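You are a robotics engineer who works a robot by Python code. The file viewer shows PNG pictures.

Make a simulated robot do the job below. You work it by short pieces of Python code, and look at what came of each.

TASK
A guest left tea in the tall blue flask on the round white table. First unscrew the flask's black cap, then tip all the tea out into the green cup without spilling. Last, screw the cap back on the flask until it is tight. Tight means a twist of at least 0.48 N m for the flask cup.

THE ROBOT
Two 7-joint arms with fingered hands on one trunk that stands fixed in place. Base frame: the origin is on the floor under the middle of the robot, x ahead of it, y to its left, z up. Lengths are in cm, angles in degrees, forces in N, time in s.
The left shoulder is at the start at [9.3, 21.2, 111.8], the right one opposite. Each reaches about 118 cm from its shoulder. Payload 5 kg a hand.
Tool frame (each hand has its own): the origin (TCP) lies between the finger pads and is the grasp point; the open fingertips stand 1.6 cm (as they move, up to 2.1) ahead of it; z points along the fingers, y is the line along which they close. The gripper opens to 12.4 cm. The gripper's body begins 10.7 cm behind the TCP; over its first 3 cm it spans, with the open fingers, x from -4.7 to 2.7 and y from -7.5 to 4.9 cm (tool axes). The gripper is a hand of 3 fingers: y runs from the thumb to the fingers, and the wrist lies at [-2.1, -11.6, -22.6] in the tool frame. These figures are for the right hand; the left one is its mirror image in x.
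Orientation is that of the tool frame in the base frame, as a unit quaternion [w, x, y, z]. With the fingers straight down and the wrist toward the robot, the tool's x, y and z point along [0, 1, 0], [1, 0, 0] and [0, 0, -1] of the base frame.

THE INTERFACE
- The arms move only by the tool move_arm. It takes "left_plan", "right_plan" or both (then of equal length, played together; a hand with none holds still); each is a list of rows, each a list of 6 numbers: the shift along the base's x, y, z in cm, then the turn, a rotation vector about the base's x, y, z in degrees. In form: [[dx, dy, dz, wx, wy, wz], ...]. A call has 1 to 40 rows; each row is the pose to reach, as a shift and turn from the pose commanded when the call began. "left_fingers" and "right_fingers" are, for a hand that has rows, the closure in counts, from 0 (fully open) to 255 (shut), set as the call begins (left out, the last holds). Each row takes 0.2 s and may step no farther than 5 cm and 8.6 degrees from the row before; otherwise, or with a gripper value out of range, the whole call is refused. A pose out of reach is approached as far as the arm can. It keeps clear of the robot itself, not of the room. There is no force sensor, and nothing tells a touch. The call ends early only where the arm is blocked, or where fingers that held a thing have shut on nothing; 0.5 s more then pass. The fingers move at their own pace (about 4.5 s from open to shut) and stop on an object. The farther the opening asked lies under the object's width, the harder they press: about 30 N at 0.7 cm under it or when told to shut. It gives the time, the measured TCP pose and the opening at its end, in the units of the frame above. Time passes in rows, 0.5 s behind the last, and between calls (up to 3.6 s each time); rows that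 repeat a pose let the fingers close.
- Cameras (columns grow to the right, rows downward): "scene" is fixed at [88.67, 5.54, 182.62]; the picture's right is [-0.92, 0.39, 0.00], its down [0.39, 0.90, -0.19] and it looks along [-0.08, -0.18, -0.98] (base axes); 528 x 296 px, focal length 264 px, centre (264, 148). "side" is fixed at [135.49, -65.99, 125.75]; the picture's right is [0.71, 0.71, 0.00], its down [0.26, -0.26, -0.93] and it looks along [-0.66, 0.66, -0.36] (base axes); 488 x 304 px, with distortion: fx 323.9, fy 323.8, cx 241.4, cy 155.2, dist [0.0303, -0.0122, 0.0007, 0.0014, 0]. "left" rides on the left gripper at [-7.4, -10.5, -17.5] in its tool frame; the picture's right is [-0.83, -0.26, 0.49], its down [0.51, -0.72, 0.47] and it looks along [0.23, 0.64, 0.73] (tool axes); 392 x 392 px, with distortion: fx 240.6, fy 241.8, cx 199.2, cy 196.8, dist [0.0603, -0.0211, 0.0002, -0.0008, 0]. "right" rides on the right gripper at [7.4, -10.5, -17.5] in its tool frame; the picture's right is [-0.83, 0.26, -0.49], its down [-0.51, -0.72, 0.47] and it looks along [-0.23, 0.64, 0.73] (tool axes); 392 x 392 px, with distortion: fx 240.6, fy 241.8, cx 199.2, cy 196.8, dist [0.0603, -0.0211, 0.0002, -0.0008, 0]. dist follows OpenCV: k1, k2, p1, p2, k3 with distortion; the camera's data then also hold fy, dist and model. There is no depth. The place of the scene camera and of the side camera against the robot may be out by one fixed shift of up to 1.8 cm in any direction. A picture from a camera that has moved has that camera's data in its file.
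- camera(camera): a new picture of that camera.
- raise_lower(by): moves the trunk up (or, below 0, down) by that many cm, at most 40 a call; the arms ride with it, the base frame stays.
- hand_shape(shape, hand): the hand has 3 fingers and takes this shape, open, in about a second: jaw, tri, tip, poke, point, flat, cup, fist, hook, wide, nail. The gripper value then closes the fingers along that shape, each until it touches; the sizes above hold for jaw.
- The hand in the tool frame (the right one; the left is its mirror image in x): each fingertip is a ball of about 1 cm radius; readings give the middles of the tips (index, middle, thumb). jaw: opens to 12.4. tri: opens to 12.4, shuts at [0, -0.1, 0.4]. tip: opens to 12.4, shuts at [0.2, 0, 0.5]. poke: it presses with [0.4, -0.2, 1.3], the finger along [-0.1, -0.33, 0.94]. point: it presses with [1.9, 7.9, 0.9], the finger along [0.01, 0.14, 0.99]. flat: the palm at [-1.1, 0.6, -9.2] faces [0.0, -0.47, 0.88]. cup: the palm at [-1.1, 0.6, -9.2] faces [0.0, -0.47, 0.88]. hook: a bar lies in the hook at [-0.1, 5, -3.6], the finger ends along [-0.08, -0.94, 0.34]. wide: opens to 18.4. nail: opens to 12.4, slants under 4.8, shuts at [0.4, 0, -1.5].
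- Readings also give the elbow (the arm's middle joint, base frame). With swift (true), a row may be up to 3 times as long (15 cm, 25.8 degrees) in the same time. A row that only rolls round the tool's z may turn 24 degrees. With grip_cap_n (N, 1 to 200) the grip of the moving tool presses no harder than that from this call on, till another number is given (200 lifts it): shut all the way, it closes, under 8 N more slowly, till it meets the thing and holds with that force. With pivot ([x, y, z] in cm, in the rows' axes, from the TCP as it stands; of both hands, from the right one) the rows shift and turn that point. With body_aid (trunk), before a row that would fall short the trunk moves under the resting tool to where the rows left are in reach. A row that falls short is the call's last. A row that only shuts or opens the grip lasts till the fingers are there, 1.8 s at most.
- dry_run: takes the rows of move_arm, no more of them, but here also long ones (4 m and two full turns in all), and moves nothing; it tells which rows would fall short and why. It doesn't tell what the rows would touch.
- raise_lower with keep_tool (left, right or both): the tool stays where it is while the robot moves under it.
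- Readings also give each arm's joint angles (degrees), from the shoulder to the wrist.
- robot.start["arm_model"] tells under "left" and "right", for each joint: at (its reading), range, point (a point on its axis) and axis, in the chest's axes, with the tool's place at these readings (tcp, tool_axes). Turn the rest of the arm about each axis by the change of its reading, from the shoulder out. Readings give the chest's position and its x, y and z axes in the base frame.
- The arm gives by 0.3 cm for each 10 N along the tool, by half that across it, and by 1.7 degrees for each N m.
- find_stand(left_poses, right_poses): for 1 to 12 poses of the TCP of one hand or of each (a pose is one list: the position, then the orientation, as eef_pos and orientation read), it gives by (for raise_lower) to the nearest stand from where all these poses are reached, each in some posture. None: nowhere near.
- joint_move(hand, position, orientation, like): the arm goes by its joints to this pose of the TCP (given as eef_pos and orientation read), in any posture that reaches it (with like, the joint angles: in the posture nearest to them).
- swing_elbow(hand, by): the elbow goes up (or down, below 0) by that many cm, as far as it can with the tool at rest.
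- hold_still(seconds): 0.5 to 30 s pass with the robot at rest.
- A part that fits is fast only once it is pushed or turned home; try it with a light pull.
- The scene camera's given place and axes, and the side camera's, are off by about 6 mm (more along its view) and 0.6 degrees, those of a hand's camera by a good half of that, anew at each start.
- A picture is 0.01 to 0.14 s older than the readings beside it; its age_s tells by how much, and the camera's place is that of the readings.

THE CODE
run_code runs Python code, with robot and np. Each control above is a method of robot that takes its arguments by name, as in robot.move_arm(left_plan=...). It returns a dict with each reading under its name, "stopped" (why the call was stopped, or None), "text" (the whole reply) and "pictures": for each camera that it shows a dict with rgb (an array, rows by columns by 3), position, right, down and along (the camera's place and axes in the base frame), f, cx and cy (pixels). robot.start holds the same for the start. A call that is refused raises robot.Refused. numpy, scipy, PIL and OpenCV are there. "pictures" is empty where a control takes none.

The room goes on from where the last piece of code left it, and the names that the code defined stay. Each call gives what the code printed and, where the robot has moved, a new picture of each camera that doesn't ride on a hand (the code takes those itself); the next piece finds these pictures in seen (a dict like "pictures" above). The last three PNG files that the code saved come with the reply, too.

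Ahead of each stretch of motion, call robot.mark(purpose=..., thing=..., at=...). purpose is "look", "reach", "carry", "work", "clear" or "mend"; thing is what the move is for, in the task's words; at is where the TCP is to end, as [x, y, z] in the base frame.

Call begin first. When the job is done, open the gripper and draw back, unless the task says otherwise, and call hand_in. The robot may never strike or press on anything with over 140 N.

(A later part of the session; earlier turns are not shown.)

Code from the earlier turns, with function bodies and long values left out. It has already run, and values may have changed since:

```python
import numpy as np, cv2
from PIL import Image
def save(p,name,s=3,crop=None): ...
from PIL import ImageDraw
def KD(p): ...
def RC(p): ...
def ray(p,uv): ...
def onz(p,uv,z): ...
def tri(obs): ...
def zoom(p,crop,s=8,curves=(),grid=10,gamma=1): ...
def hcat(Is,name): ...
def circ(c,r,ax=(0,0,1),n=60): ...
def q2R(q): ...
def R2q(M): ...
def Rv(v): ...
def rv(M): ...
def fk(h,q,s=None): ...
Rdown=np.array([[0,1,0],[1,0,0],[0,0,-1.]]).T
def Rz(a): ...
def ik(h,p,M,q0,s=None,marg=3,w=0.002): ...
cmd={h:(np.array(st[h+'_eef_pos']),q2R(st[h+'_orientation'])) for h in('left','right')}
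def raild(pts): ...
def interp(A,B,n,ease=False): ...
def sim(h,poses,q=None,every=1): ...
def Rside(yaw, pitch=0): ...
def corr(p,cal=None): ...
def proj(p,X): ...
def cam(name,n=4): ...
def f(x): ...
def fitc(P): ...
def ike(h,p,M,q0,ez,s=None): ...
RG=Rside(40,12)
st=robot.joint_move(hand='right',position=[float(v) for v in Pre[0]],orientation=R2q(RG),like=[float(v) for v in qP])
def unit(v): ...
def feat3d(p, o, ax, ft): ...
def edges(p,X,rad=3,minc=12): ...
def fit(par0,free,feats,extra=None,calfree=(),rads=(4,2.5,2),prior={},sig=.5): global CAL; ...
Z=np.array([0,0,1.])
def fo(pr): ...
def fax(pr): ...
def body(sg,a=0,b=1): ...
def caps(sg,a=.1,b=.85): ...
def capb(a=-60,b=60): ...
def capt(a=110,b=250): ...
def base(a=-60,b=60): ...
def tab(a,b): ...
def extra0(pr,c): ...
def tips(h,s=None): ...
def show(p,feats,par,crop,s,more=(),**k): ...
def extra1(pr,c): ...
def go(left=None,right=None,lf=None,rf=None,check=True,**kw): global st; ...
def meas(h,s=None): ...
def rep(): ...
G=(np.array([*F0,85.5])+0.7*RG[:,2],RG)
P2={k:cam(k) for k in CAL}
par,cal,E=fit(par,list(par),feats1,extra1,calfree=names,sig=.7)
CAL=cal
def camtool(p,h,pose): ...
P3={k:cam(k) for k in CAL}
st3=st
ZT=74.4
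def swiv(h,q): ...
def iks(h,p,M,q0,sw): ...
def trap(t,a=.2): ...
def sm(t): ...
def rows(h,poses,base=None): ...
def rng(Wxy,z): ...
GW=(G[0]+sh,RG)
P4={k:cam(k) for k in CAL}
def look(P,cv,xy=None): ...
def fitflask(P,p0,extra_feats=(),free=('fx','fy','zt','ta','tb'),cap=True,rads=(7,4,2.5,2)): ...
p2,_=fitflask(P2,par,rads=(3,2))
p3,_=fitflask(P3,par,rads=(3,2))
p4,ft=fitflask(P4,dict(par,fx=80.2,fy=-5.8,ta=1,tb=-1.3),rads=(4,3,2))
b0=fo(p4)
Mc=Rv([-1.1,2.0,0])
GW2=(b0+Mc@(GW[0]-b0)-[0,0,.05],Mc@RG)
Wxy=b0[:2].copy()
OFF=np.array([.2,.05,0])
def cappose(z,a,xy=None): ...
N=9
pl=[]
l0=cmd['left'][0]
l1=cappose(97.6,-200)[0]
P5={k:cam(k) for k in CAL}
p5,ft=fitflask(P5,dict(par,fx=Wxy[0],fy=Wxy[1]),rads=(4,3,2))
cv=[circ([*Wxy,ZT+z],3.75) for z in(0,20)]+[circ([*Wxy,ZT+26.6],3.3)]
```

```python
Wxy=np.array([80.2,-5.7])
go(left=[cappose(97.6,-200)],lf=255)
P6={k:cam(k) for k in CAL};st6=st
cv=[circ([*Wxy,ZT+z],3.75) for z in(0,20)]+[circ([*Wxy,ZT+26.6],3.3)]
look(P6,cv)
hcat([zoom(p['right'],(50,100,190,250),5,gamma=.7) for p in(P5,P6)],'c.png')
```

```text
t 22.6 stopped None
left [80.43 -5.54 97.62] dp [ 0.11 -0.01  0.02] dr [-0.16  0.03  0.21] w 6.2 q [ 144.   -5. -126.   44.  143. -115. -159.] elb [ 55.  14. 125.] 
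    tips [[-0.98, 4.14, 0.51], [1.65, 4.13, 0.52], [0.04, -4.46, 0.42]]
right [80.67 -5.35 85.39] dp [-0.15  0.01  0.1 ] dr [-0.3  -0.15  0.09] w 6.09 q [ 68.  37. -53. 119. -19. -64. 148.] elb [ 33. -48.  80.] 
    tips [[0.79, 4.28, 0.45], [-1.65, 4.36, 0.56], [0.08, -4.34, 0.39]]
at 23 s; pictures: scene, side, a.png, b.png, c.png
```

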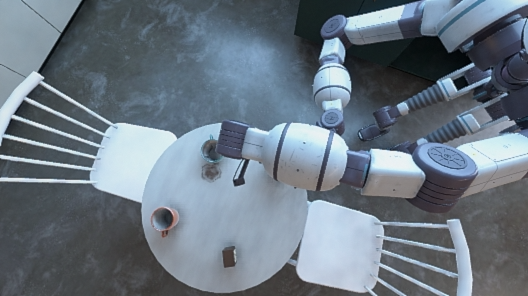

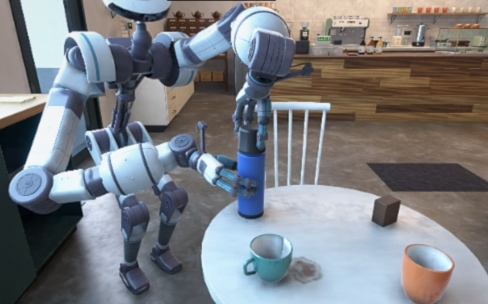

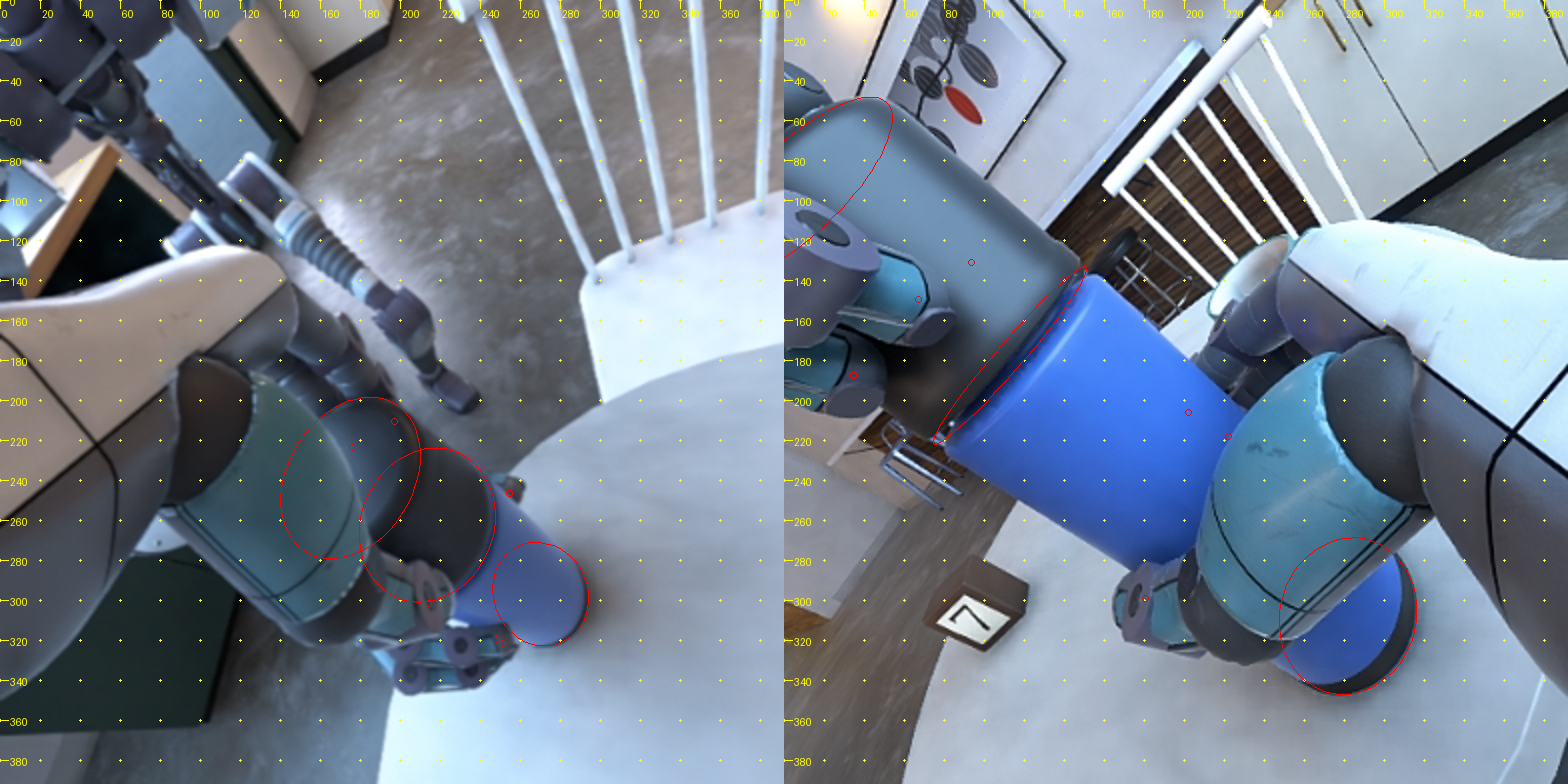

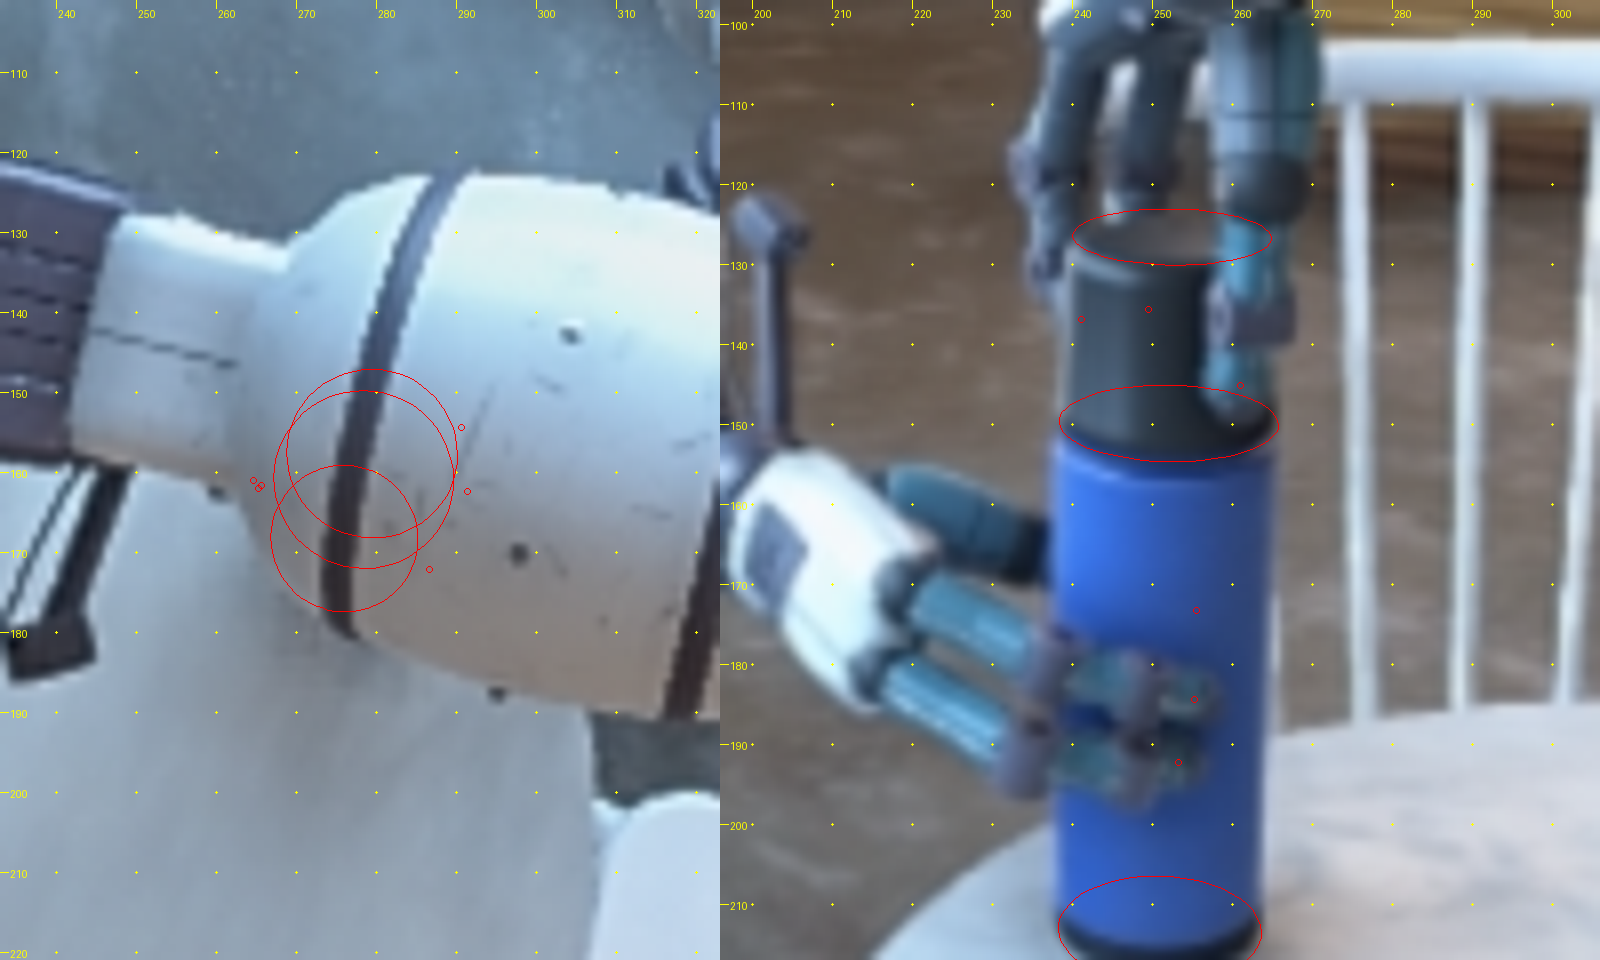

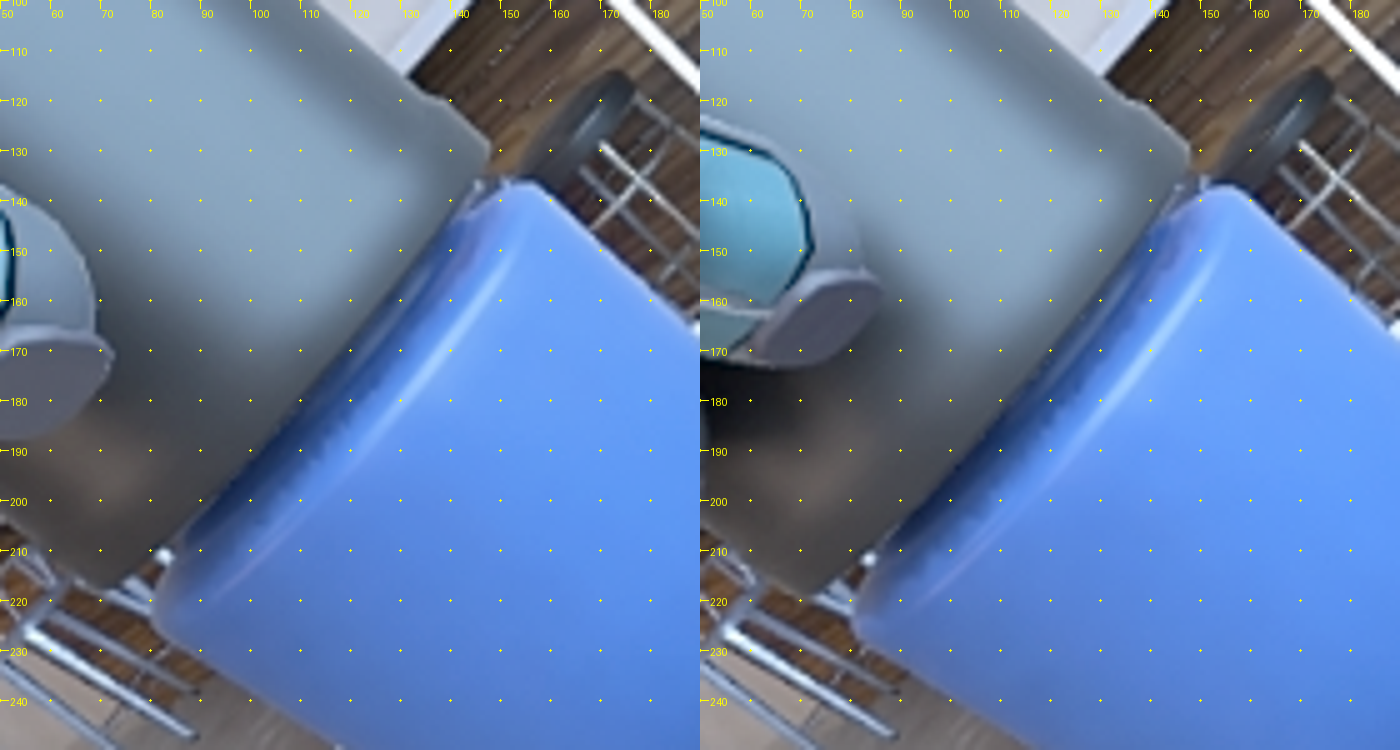

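```python
OFF=np.array([.28,0,0]);Wxy=(cmd['left'][0]+cmd['left'][1]@OFF)[:2];print(Wxy)
def screw(a0,a1,z0,z1,n,acc=.2):return [cappose(z0+(z1-z0)*trap(i/n,acc),a0+(a1-a0)*trap(i/n,acc)) for i in range(1,n+1)]
print(robot.dry_run(left_plan=rows('left',screw(-200,135,97.6,98,40,.01)))['text'])
pl=screw(-200,-80,97.6,97.72,18)
robot.mark(purpose='work',thing="flask's black cap",at=[float(v) for v in cappose(98,130)[0]])
go(left=pl)
P7={k:cam(k) for k in CAL};st7=st
look(P7,cv)
hcat([zoom(p['right'],(50,100,190,250),5,gamma=.7) for p in(P6,P7)],'c.png')
```

```text
[80.22 -5.79]
every row is in reach
left fingertips at the last pose, as now bent (base frame): [[78.2, -2.1, 97.4], [76.4, -3.8, 97.5], [83.6, -8.7, 97.6]]
t 26.6 stopped None
left [79.75 -6.13 98.02] dp [-0.19 -0.29  0.3 ] dr [-0.84  0.39 -0.47] w 5.85 q [ 147.   25. -114.   84.  135.  -47.  -38.] elb [ 51.  39. 128.] 
    tips [[-0.82, 3.99, 0.48], [1.71, 4.21, 0.63], [-0.39, -4.22, 0.46]]
right [81.03 -4.93 85.39] dp [0.21 0.43 0.1 ] dr [-0.22  0.24  0.42] w 4.96 q [ 69.  37. -53. 118. -18. -64. 148.] elb [ 33. -47.  80.] 
    tips [[0.87, 3.42, 0.35], [-1.66, 3.23, 0.34], [0.21, -2.74, 0.24]]
at 27 s; pictures: scene, side, a.png, b.png, c.png
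```

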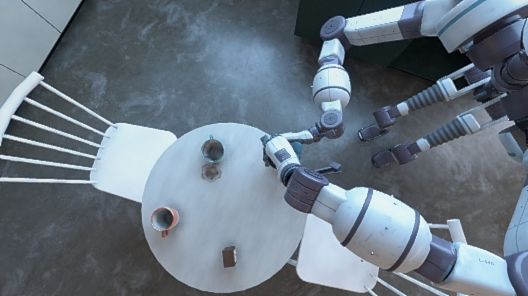

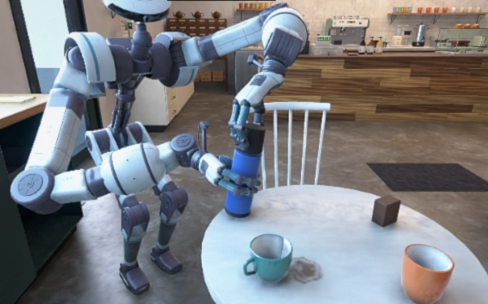

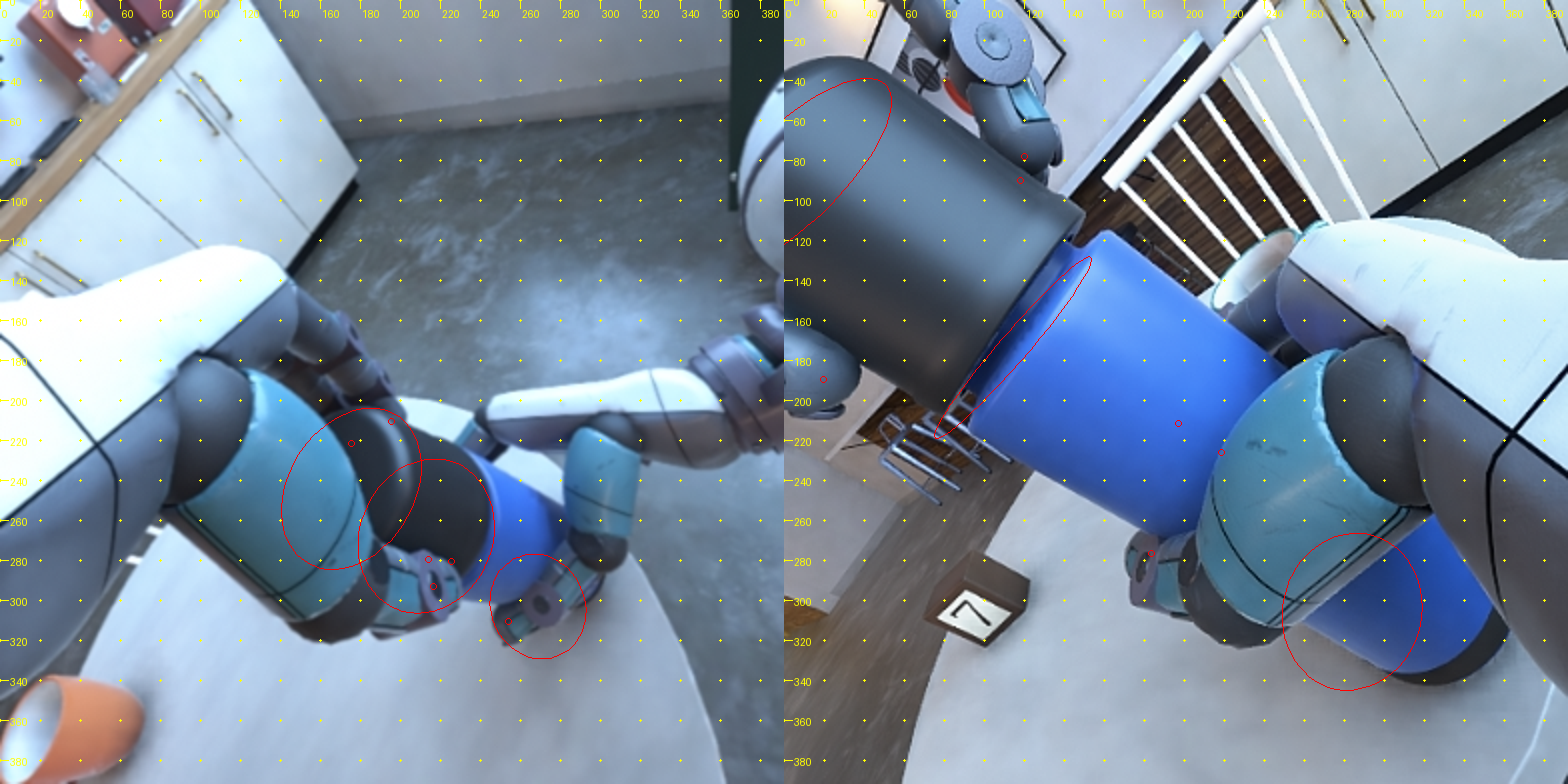

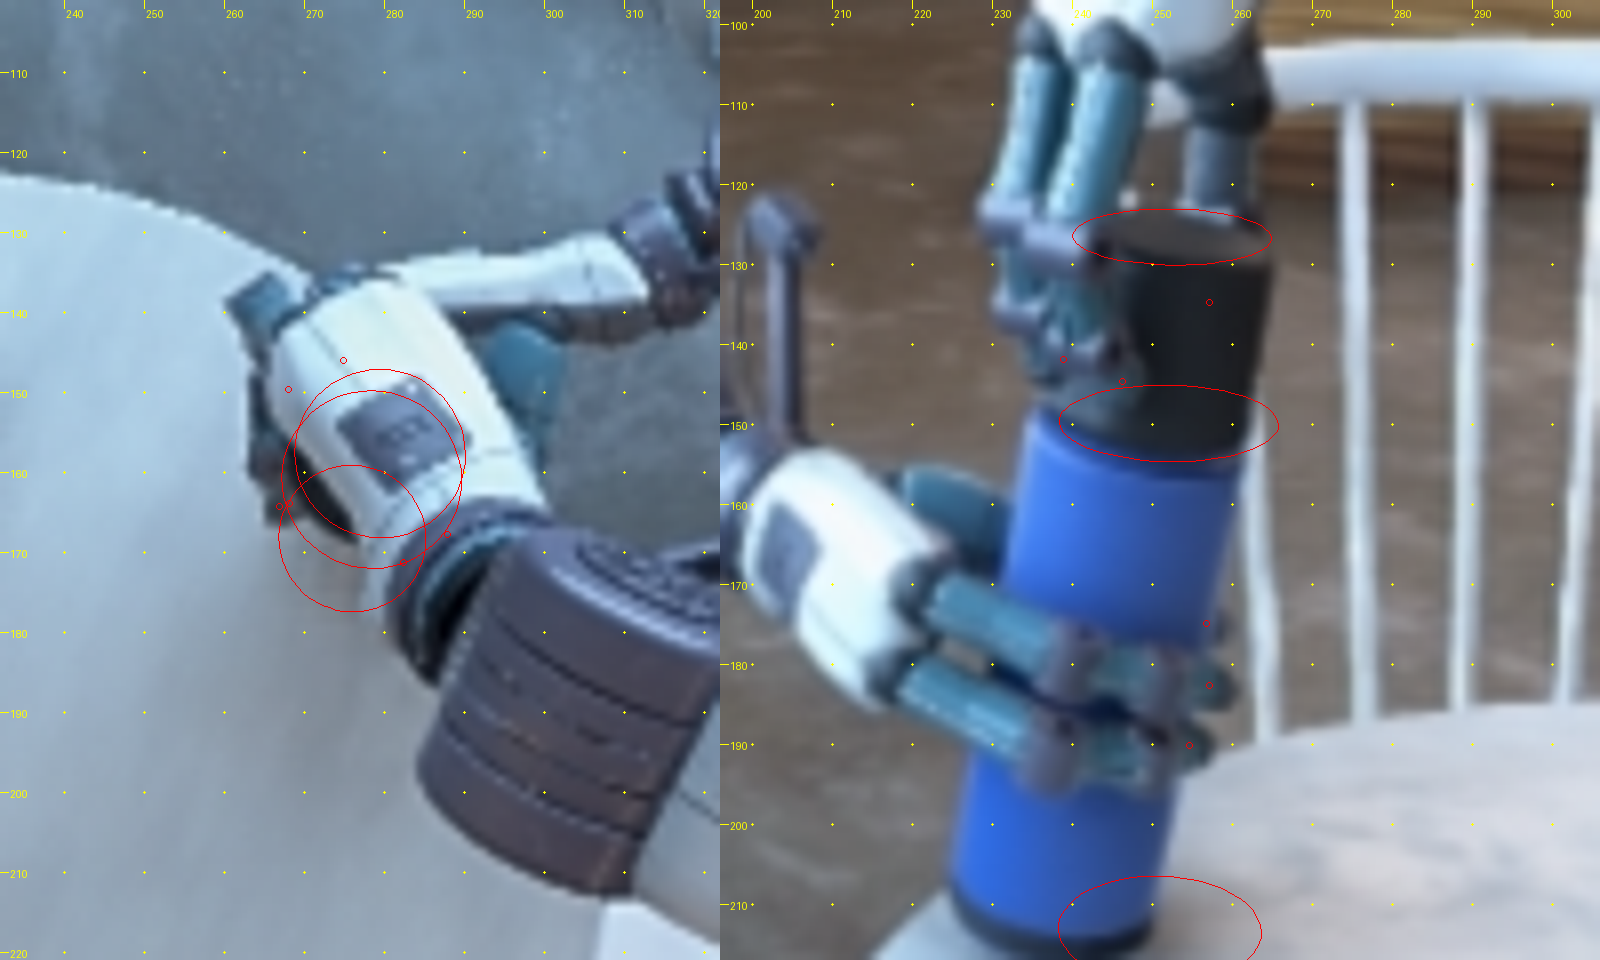

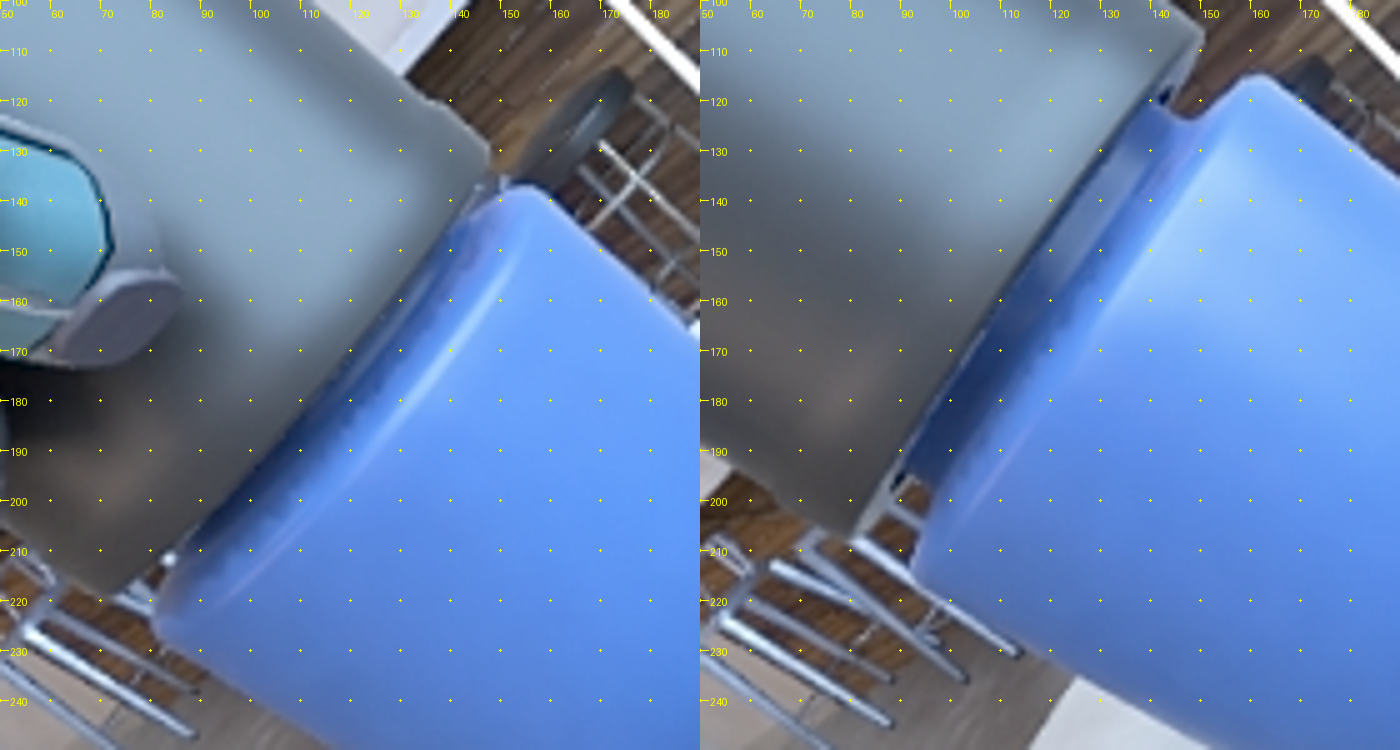

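```python
def fitbody(P,p0,ft,rads=(6,4,2.5,2),free=('fx','fy','zt','ta','tb'),**k):
    pr,_,_=fit(p0,list(free),ft,rads=rads,**k);g=meas('right')
    o=g[1].T@(fo(pr)-g[0]);a=g[1].T@fax(pr)
    print('base',fo(pr),'cap',fo(pr)+23*fax(pr),'tool: base',o,'axis',a*100,'mid',o+11.1*a);return pr
r,d=P7['right'],P7['side']
ft=[(r,body(1,.62,1)),(r,body(-1,.68,1)),(r,body(-1,0,.25)),(r,base(-60,10)),(d,body(1,.6,1)),(d,body(1,0,.2)),(d,body(-1,.8,1)),(d,body(-1,0,.25)),(d,base())]
p7=fitbody(P7,dict(par,fx=77.7,fy=-8.7,zt=75,ta=-7.2,tb=6.2),ft,rads=(8,5,3,2))
hcat([show(r,ft,p7,(0,20,392,370),3,[circ(fo(p7)+20*fax(p7),3.75,fax(p7))],grid=20),show(d,ft,p7,(210,110,280,230),8)],'a.png')
hcat([zoom(corr(P7['left']),(140,150,392,350),6,[circ(fo(p7)+h*fax(p7),3.7,fax(p7)) for h in(11,20)],grid=20,gamma=.7)],'b.png')
```

```text
{'fx': (77.17, 0.06), 'fy': (-8.6, 0.04), 'zt': (75.09, 0.1), 'ta': (-5.96, 0.16), 'tb': (7.5, 0.39)}
res [('ri', 10, -0.0), ('ri', 12, -0.0), ('ri', 11, -0.1), ('ri', 11, -0.0), ('si', 8, -0.5), ('si', 12, 0.1), ('si', 12, 0.0), ('si', 12, -0.3), ('si', 12, 0.1)]
base [77.17 -8.6  75.09] cap [80.17 -6.22 97.76] tool: base [-11.31   0.37  -2.56] axis [99.62 -0.18 -8.7 ] mid [-0.25  0.35 -3.52]
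at 27 s; pictures: a.png, b.png
```

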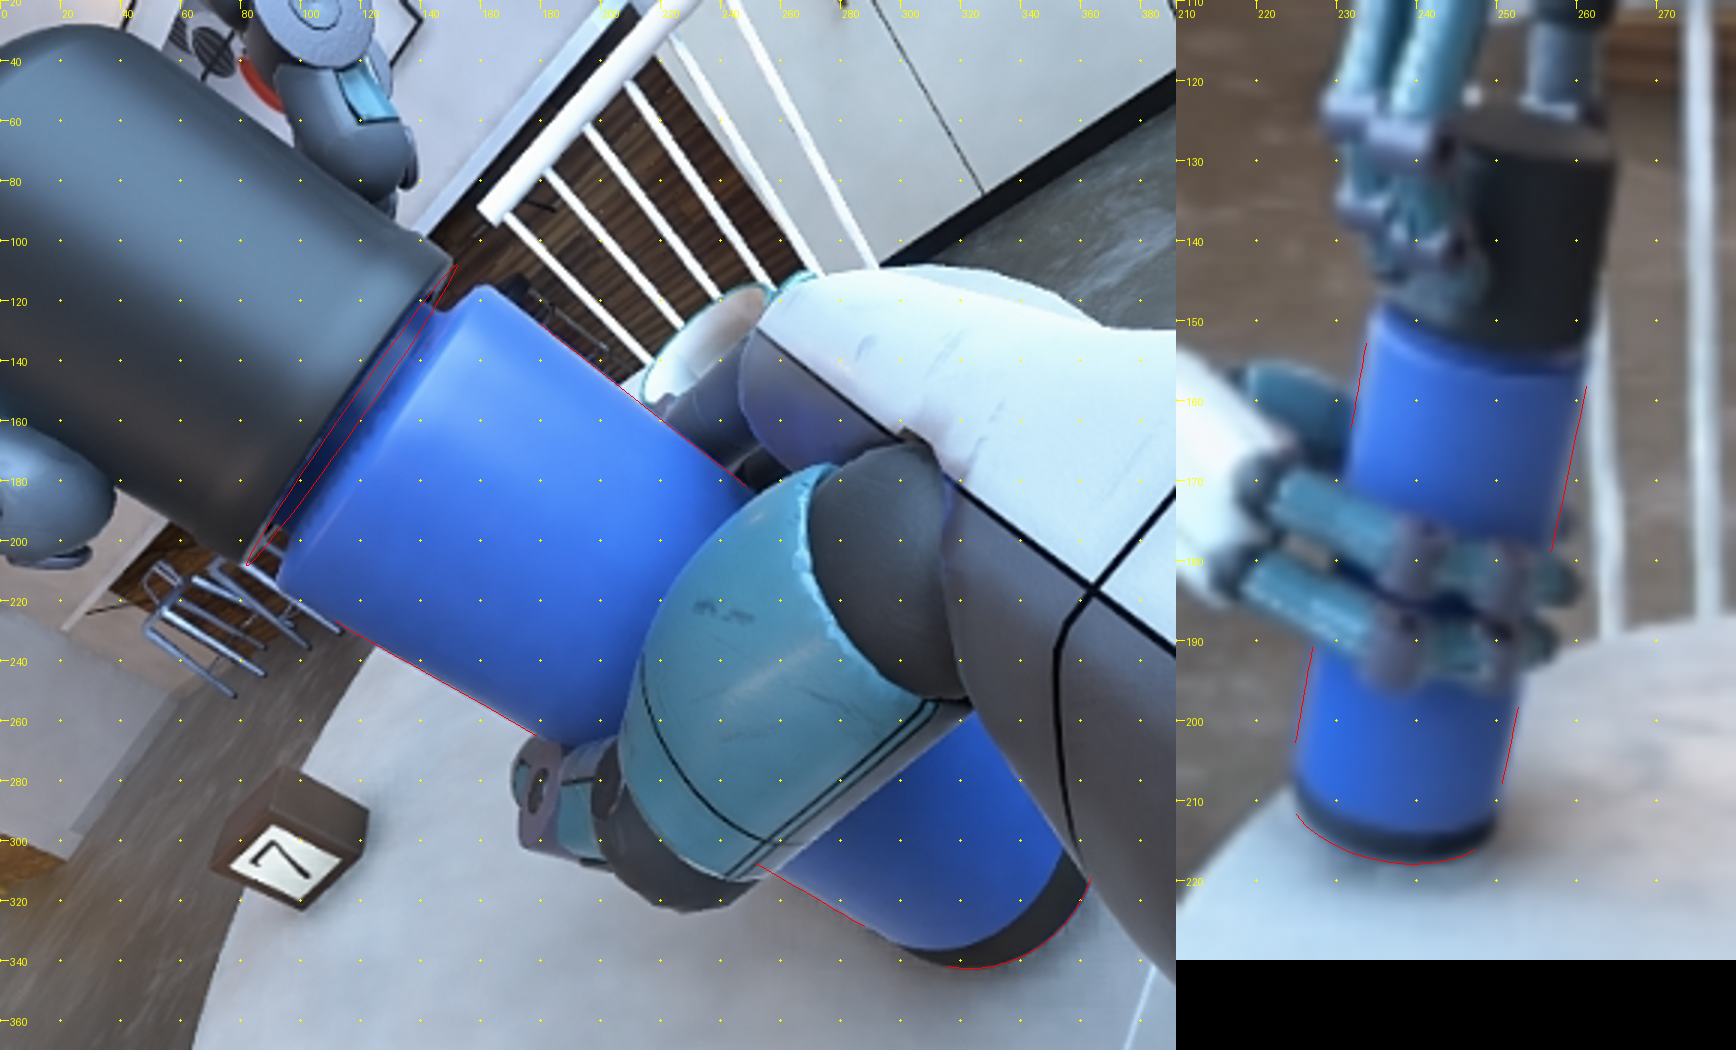

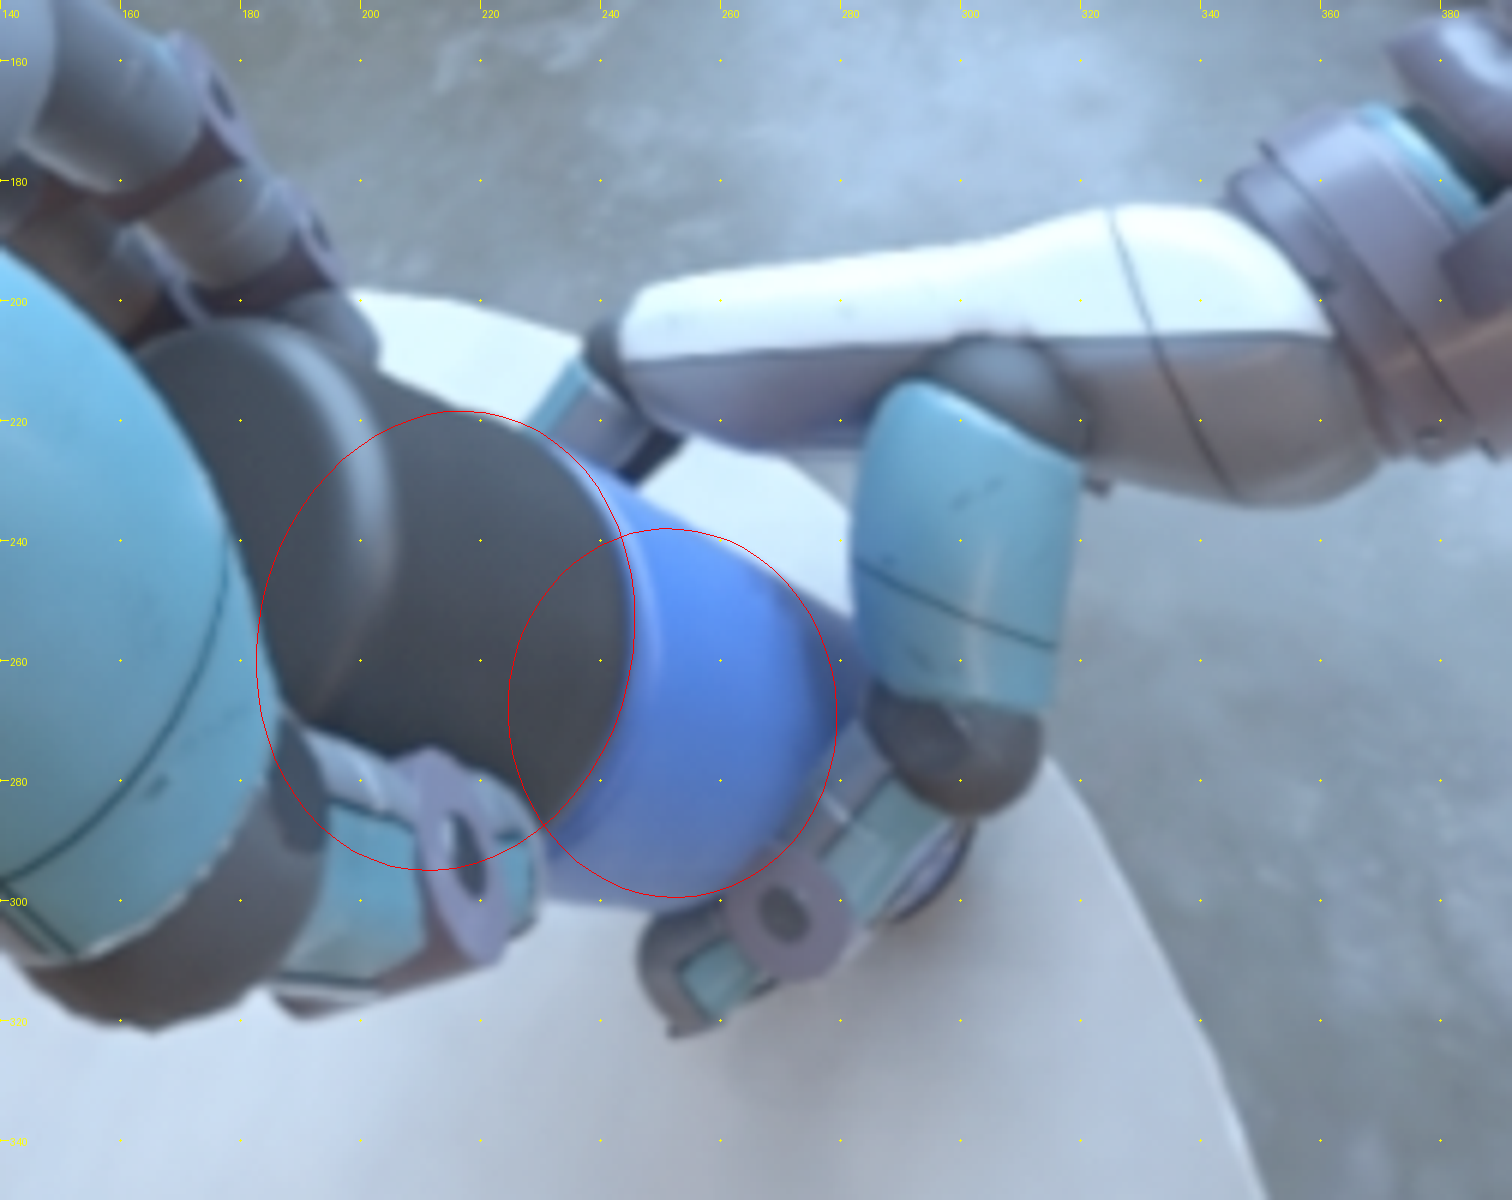

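```python
ax7=fax(p7);w=np.cross(ax7,Z);w=unit(w)*np.degrees(np.arcsin(np.linalg.norm(w)));print(w)
gm=meas('right');Mc=Rv(w);bt=np.array([*Wxy,ZT])
GW3=(bt+Mc@(gm[0]-fo(p7)),Mc@gm[1]);print(GW3)
N=10;pr=interp(cmd['right'],GW3,N,True);pl=interp(cmd['left'],cappose(97.8,-80),N,True)
lift=[0.7*min(sm(i/N/.25),sm((1-i/N)/.3)) for i in range(1,N+1)]
pr=[(p+Z*l,M) for (p,M),l in zip(pr,lift)];pl=[(p+Z*l,M) for (p,M),l in zip(pl,lift)]
robot.mark(purpose='mend',thing='blue flask',at=[float(v) for v in GW3[0]])
go(left=pl,right=pr)
P8={k:cam(k) for k in CAL};st8=st
def bft(P):
    r,d=P['right'],P['side']
    return [(r,body(1,.62,1)),(r,body(-1,.68,1)),(r,body(-1,0,.25)),(r,base(-60,10)),(d,body(1,.6,1)),(d,body(1,0,.2)),(d,body(-1,.8,1)),(d,body(-1,0,.25)),(d,base())]
ft=bft(P8);p8=fitbody(P8,dict(par,fx=Wxy[0],fy=Wxy[1]),ft,rads=(8,5,3,2))
look(P8,cv)
hcat([show(P8['right'],ft,p8,(0,20,392,370),3,[circ(fo(p8)+20*fax(p8),3.75,fax(p8))],grid=20),show(P8['side'],ft,p8,(220,110,290,230),8)],'c.png')
```

```text
[ 5.96 -7.5   0.  ]
(array([82.68, -3.24, 85.44]), array([[ 0.07,  0.65,  0.76],
       [ 0.06, -0.76,  0.65],
       [ 1.  , -0.  , -0.09]]))
t 28.9 stopped None
left [79.92 -5.81 97.86] dp [-0.02  0.03  0.06] dr [ 0.34  0.03 -0.02] w 5.81 q [ 148.   25. -114.   85.  134.  -47.  -38.] elb [ 51.  39. 128.] 
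    tips [[-0.9, 3.9, 0.59], [1.54, 4.07, 0.52], [0.31, -4.34, 0.27]]
right [82.59 -3.48 85.71] dp [-0.09 -0.24  0.27] dr [-0.1   0.55  0.05] w 4.88 q [ 61.  29. -45. 114. -29. -54. 150.] elb [ 31. -42.  74.] 
    tips [[0.87, 3.42, 0.35], [-1.66, 3.23, 0.34], [0.03, -2.68, 0.1]]
{'fx': (79.59, 0.08), 'fy': (-6.39, 0.05), 'zt': (74.65, 0.1), 'ta': (-2.28, 0.2), 'tb': (1.65, 0.41)}
res [('ri', 12, 0.0), ('ri', 12, -0.0), ('ri', 11, -1.2), ('ri', 9, -0.1), ('si', 11, 0.2), ('si', 12, 0.3), ('si', 12, -0.2), ('si', 12, -0.4), ('si', 12, 0.0)]
base [79.59 -6.39 74.65] cap [80.25 -5.48 97.62] tool: base [-11.41   0.34  -3.1 ] axis [99.87 -1.81 -4.78] mid [-0.32  0.14 -3.63]
at 29 s; pictures: scene, side, a.png, b.png, c.png
```

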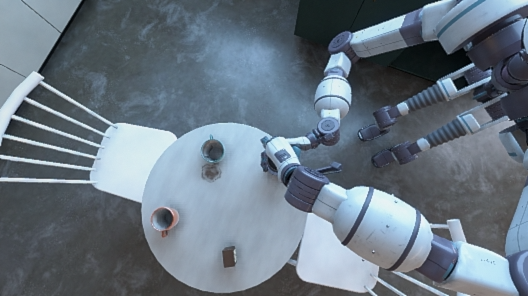

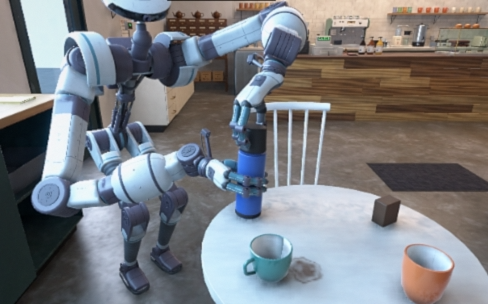

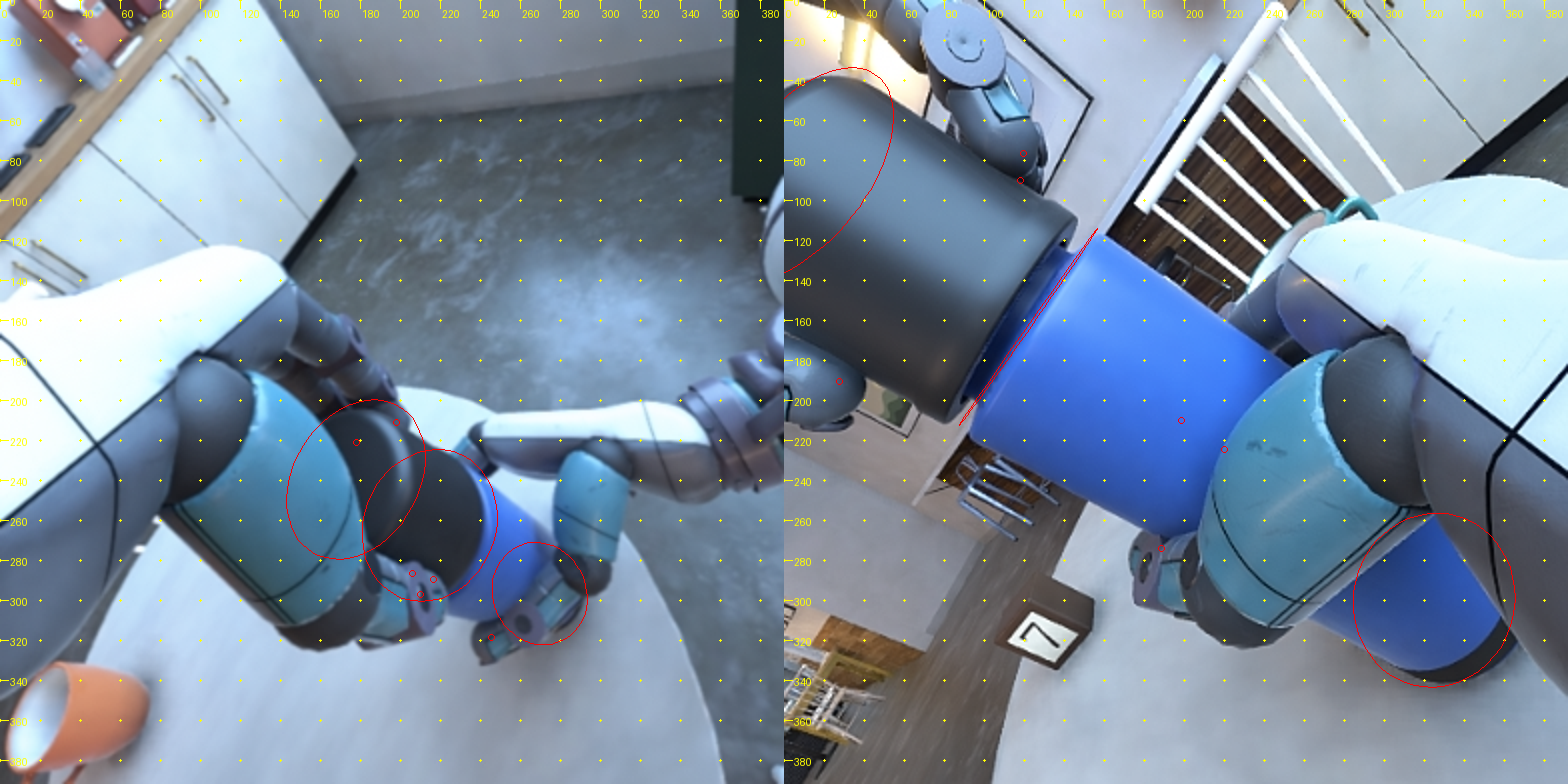

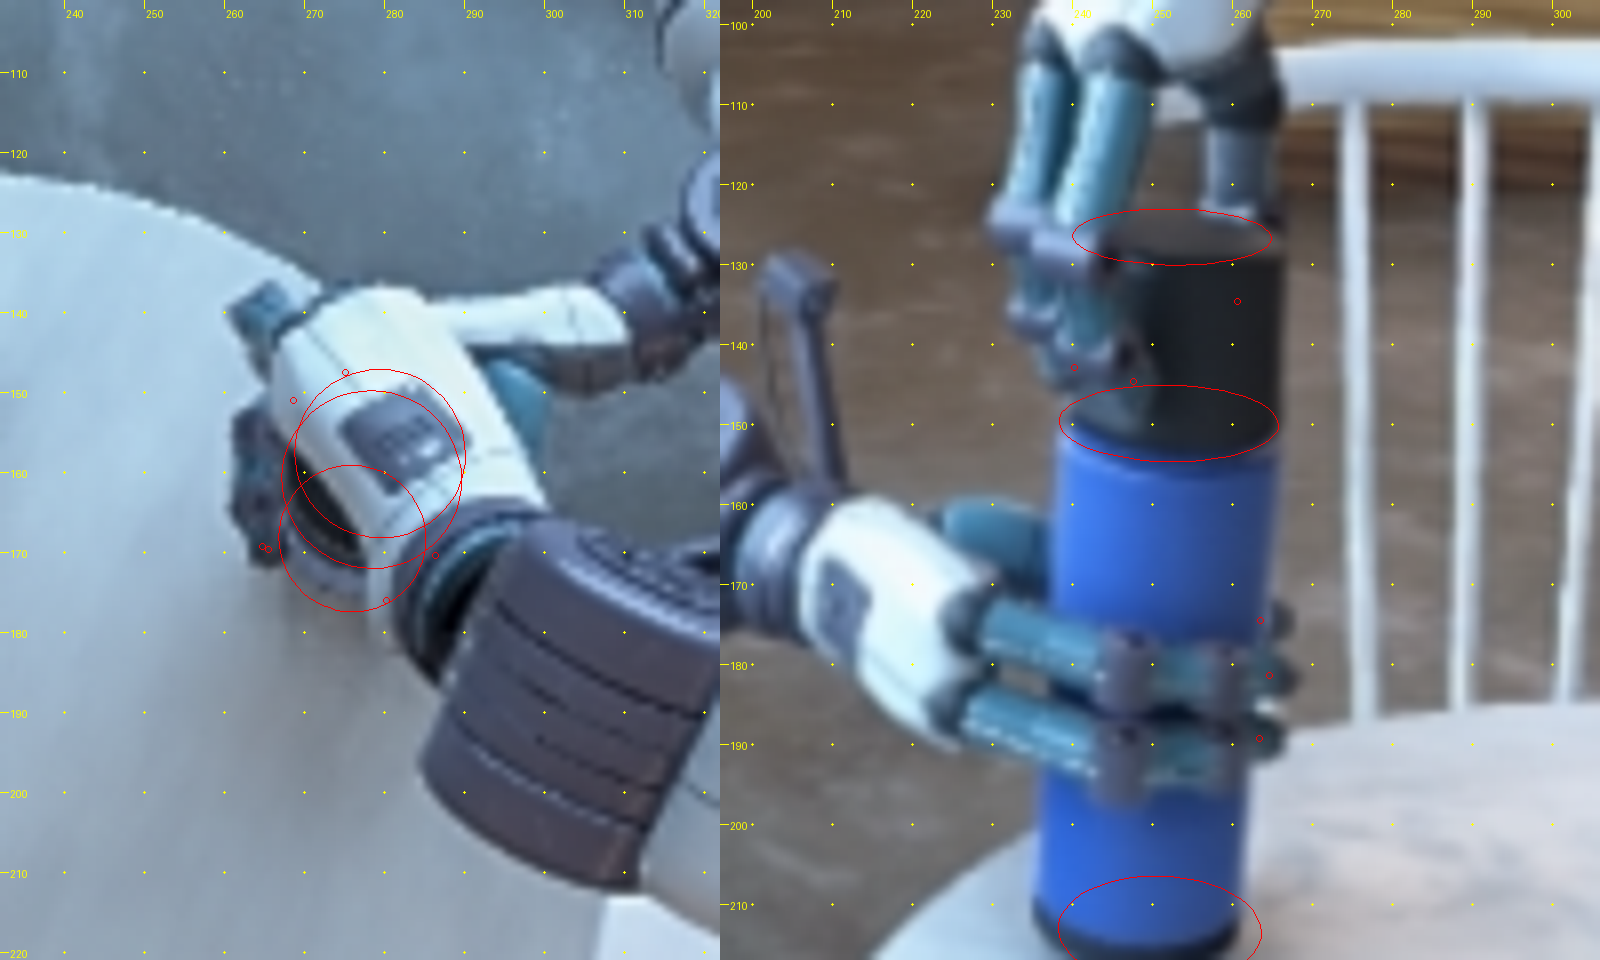

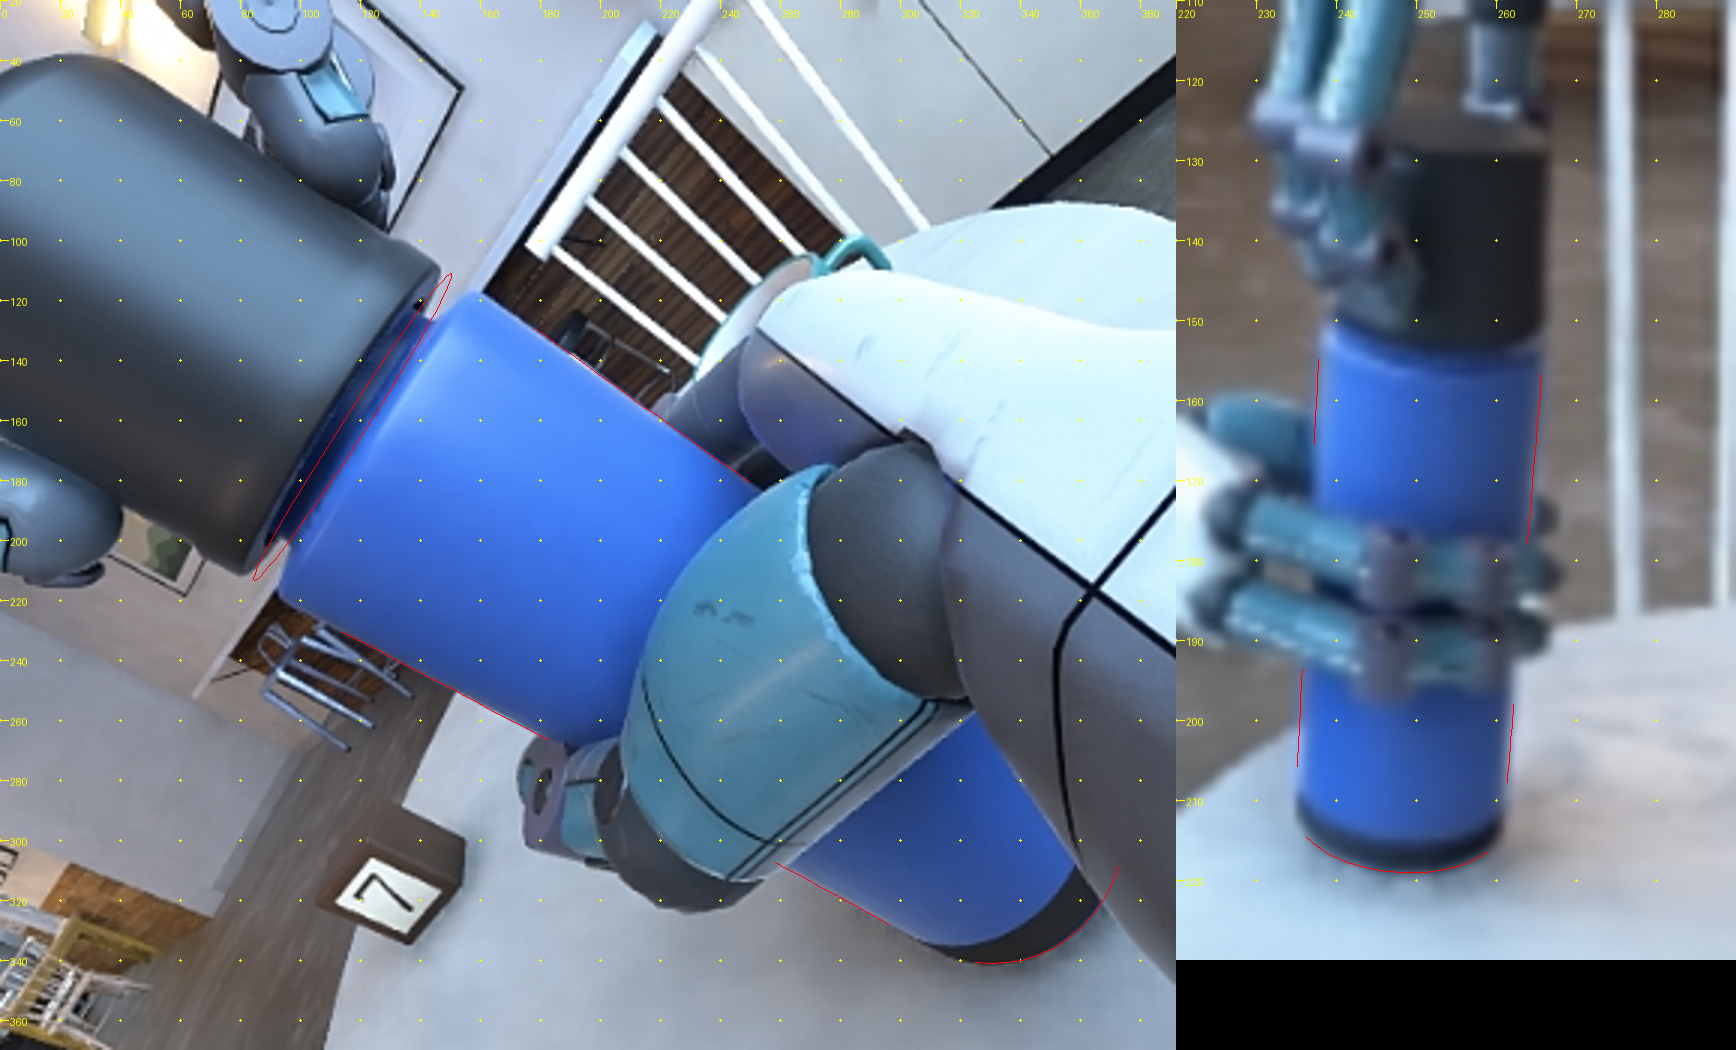

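```python
def ortho(p,pose,x0,s=40,circles=()):
    ys=np.arange(-10,10,1/s);zs=np.arange(-14,4,1/s);Y,Zz=np.meshgrid(ys,zs)
    Xw=pose[0]+np.c_[np.full(Y.size,x0),Y.ravel(),Zz.ravel()]@pose[1].T;uv=proj(corr(p),Xw)-.5
    im=cv2.remap(p['rgb'],uv[:,0].reshape(Y.shape).astype('f4'),uv[:,1].reshape(Y.shape).astype('f4'),cv2.INTER_CUBIC)
    I=Image.fromarray(im);d=ImageDraw.Draw(I);f=lambda y,z:((y+10)*s,(z+14)*s)
    for y in range(-10,10,2):
        d.text(f(y,-14),str(y),fill='yellow')
        for z in range(-14,4,2):a,b=f(y,z);d.ellipse([a-1,b-1,a+1,b+1],fill='yellow');d.text(f(-10,z),str(z),fill='yellow')
    for y,z,r in circles:d.ellipse([*f(y-r,z-r),*f(y+r,z+r)],outline='red')
    d.line([f(.6-4*.88,-9.2-4*.47),f(.6+4*.88,-9.2+4*.47)],fill='lime')
    return I
hcat([ortho(P3['scene'],meas('right',st3),0,circles=[(.55,-4.9,3.7)]),ortho(P7['left'],meas('right',st7),0,circles=[(.55,-4.9,3.7)])],'a.png')
```

```text
at 29 s; pictures: a.png
```

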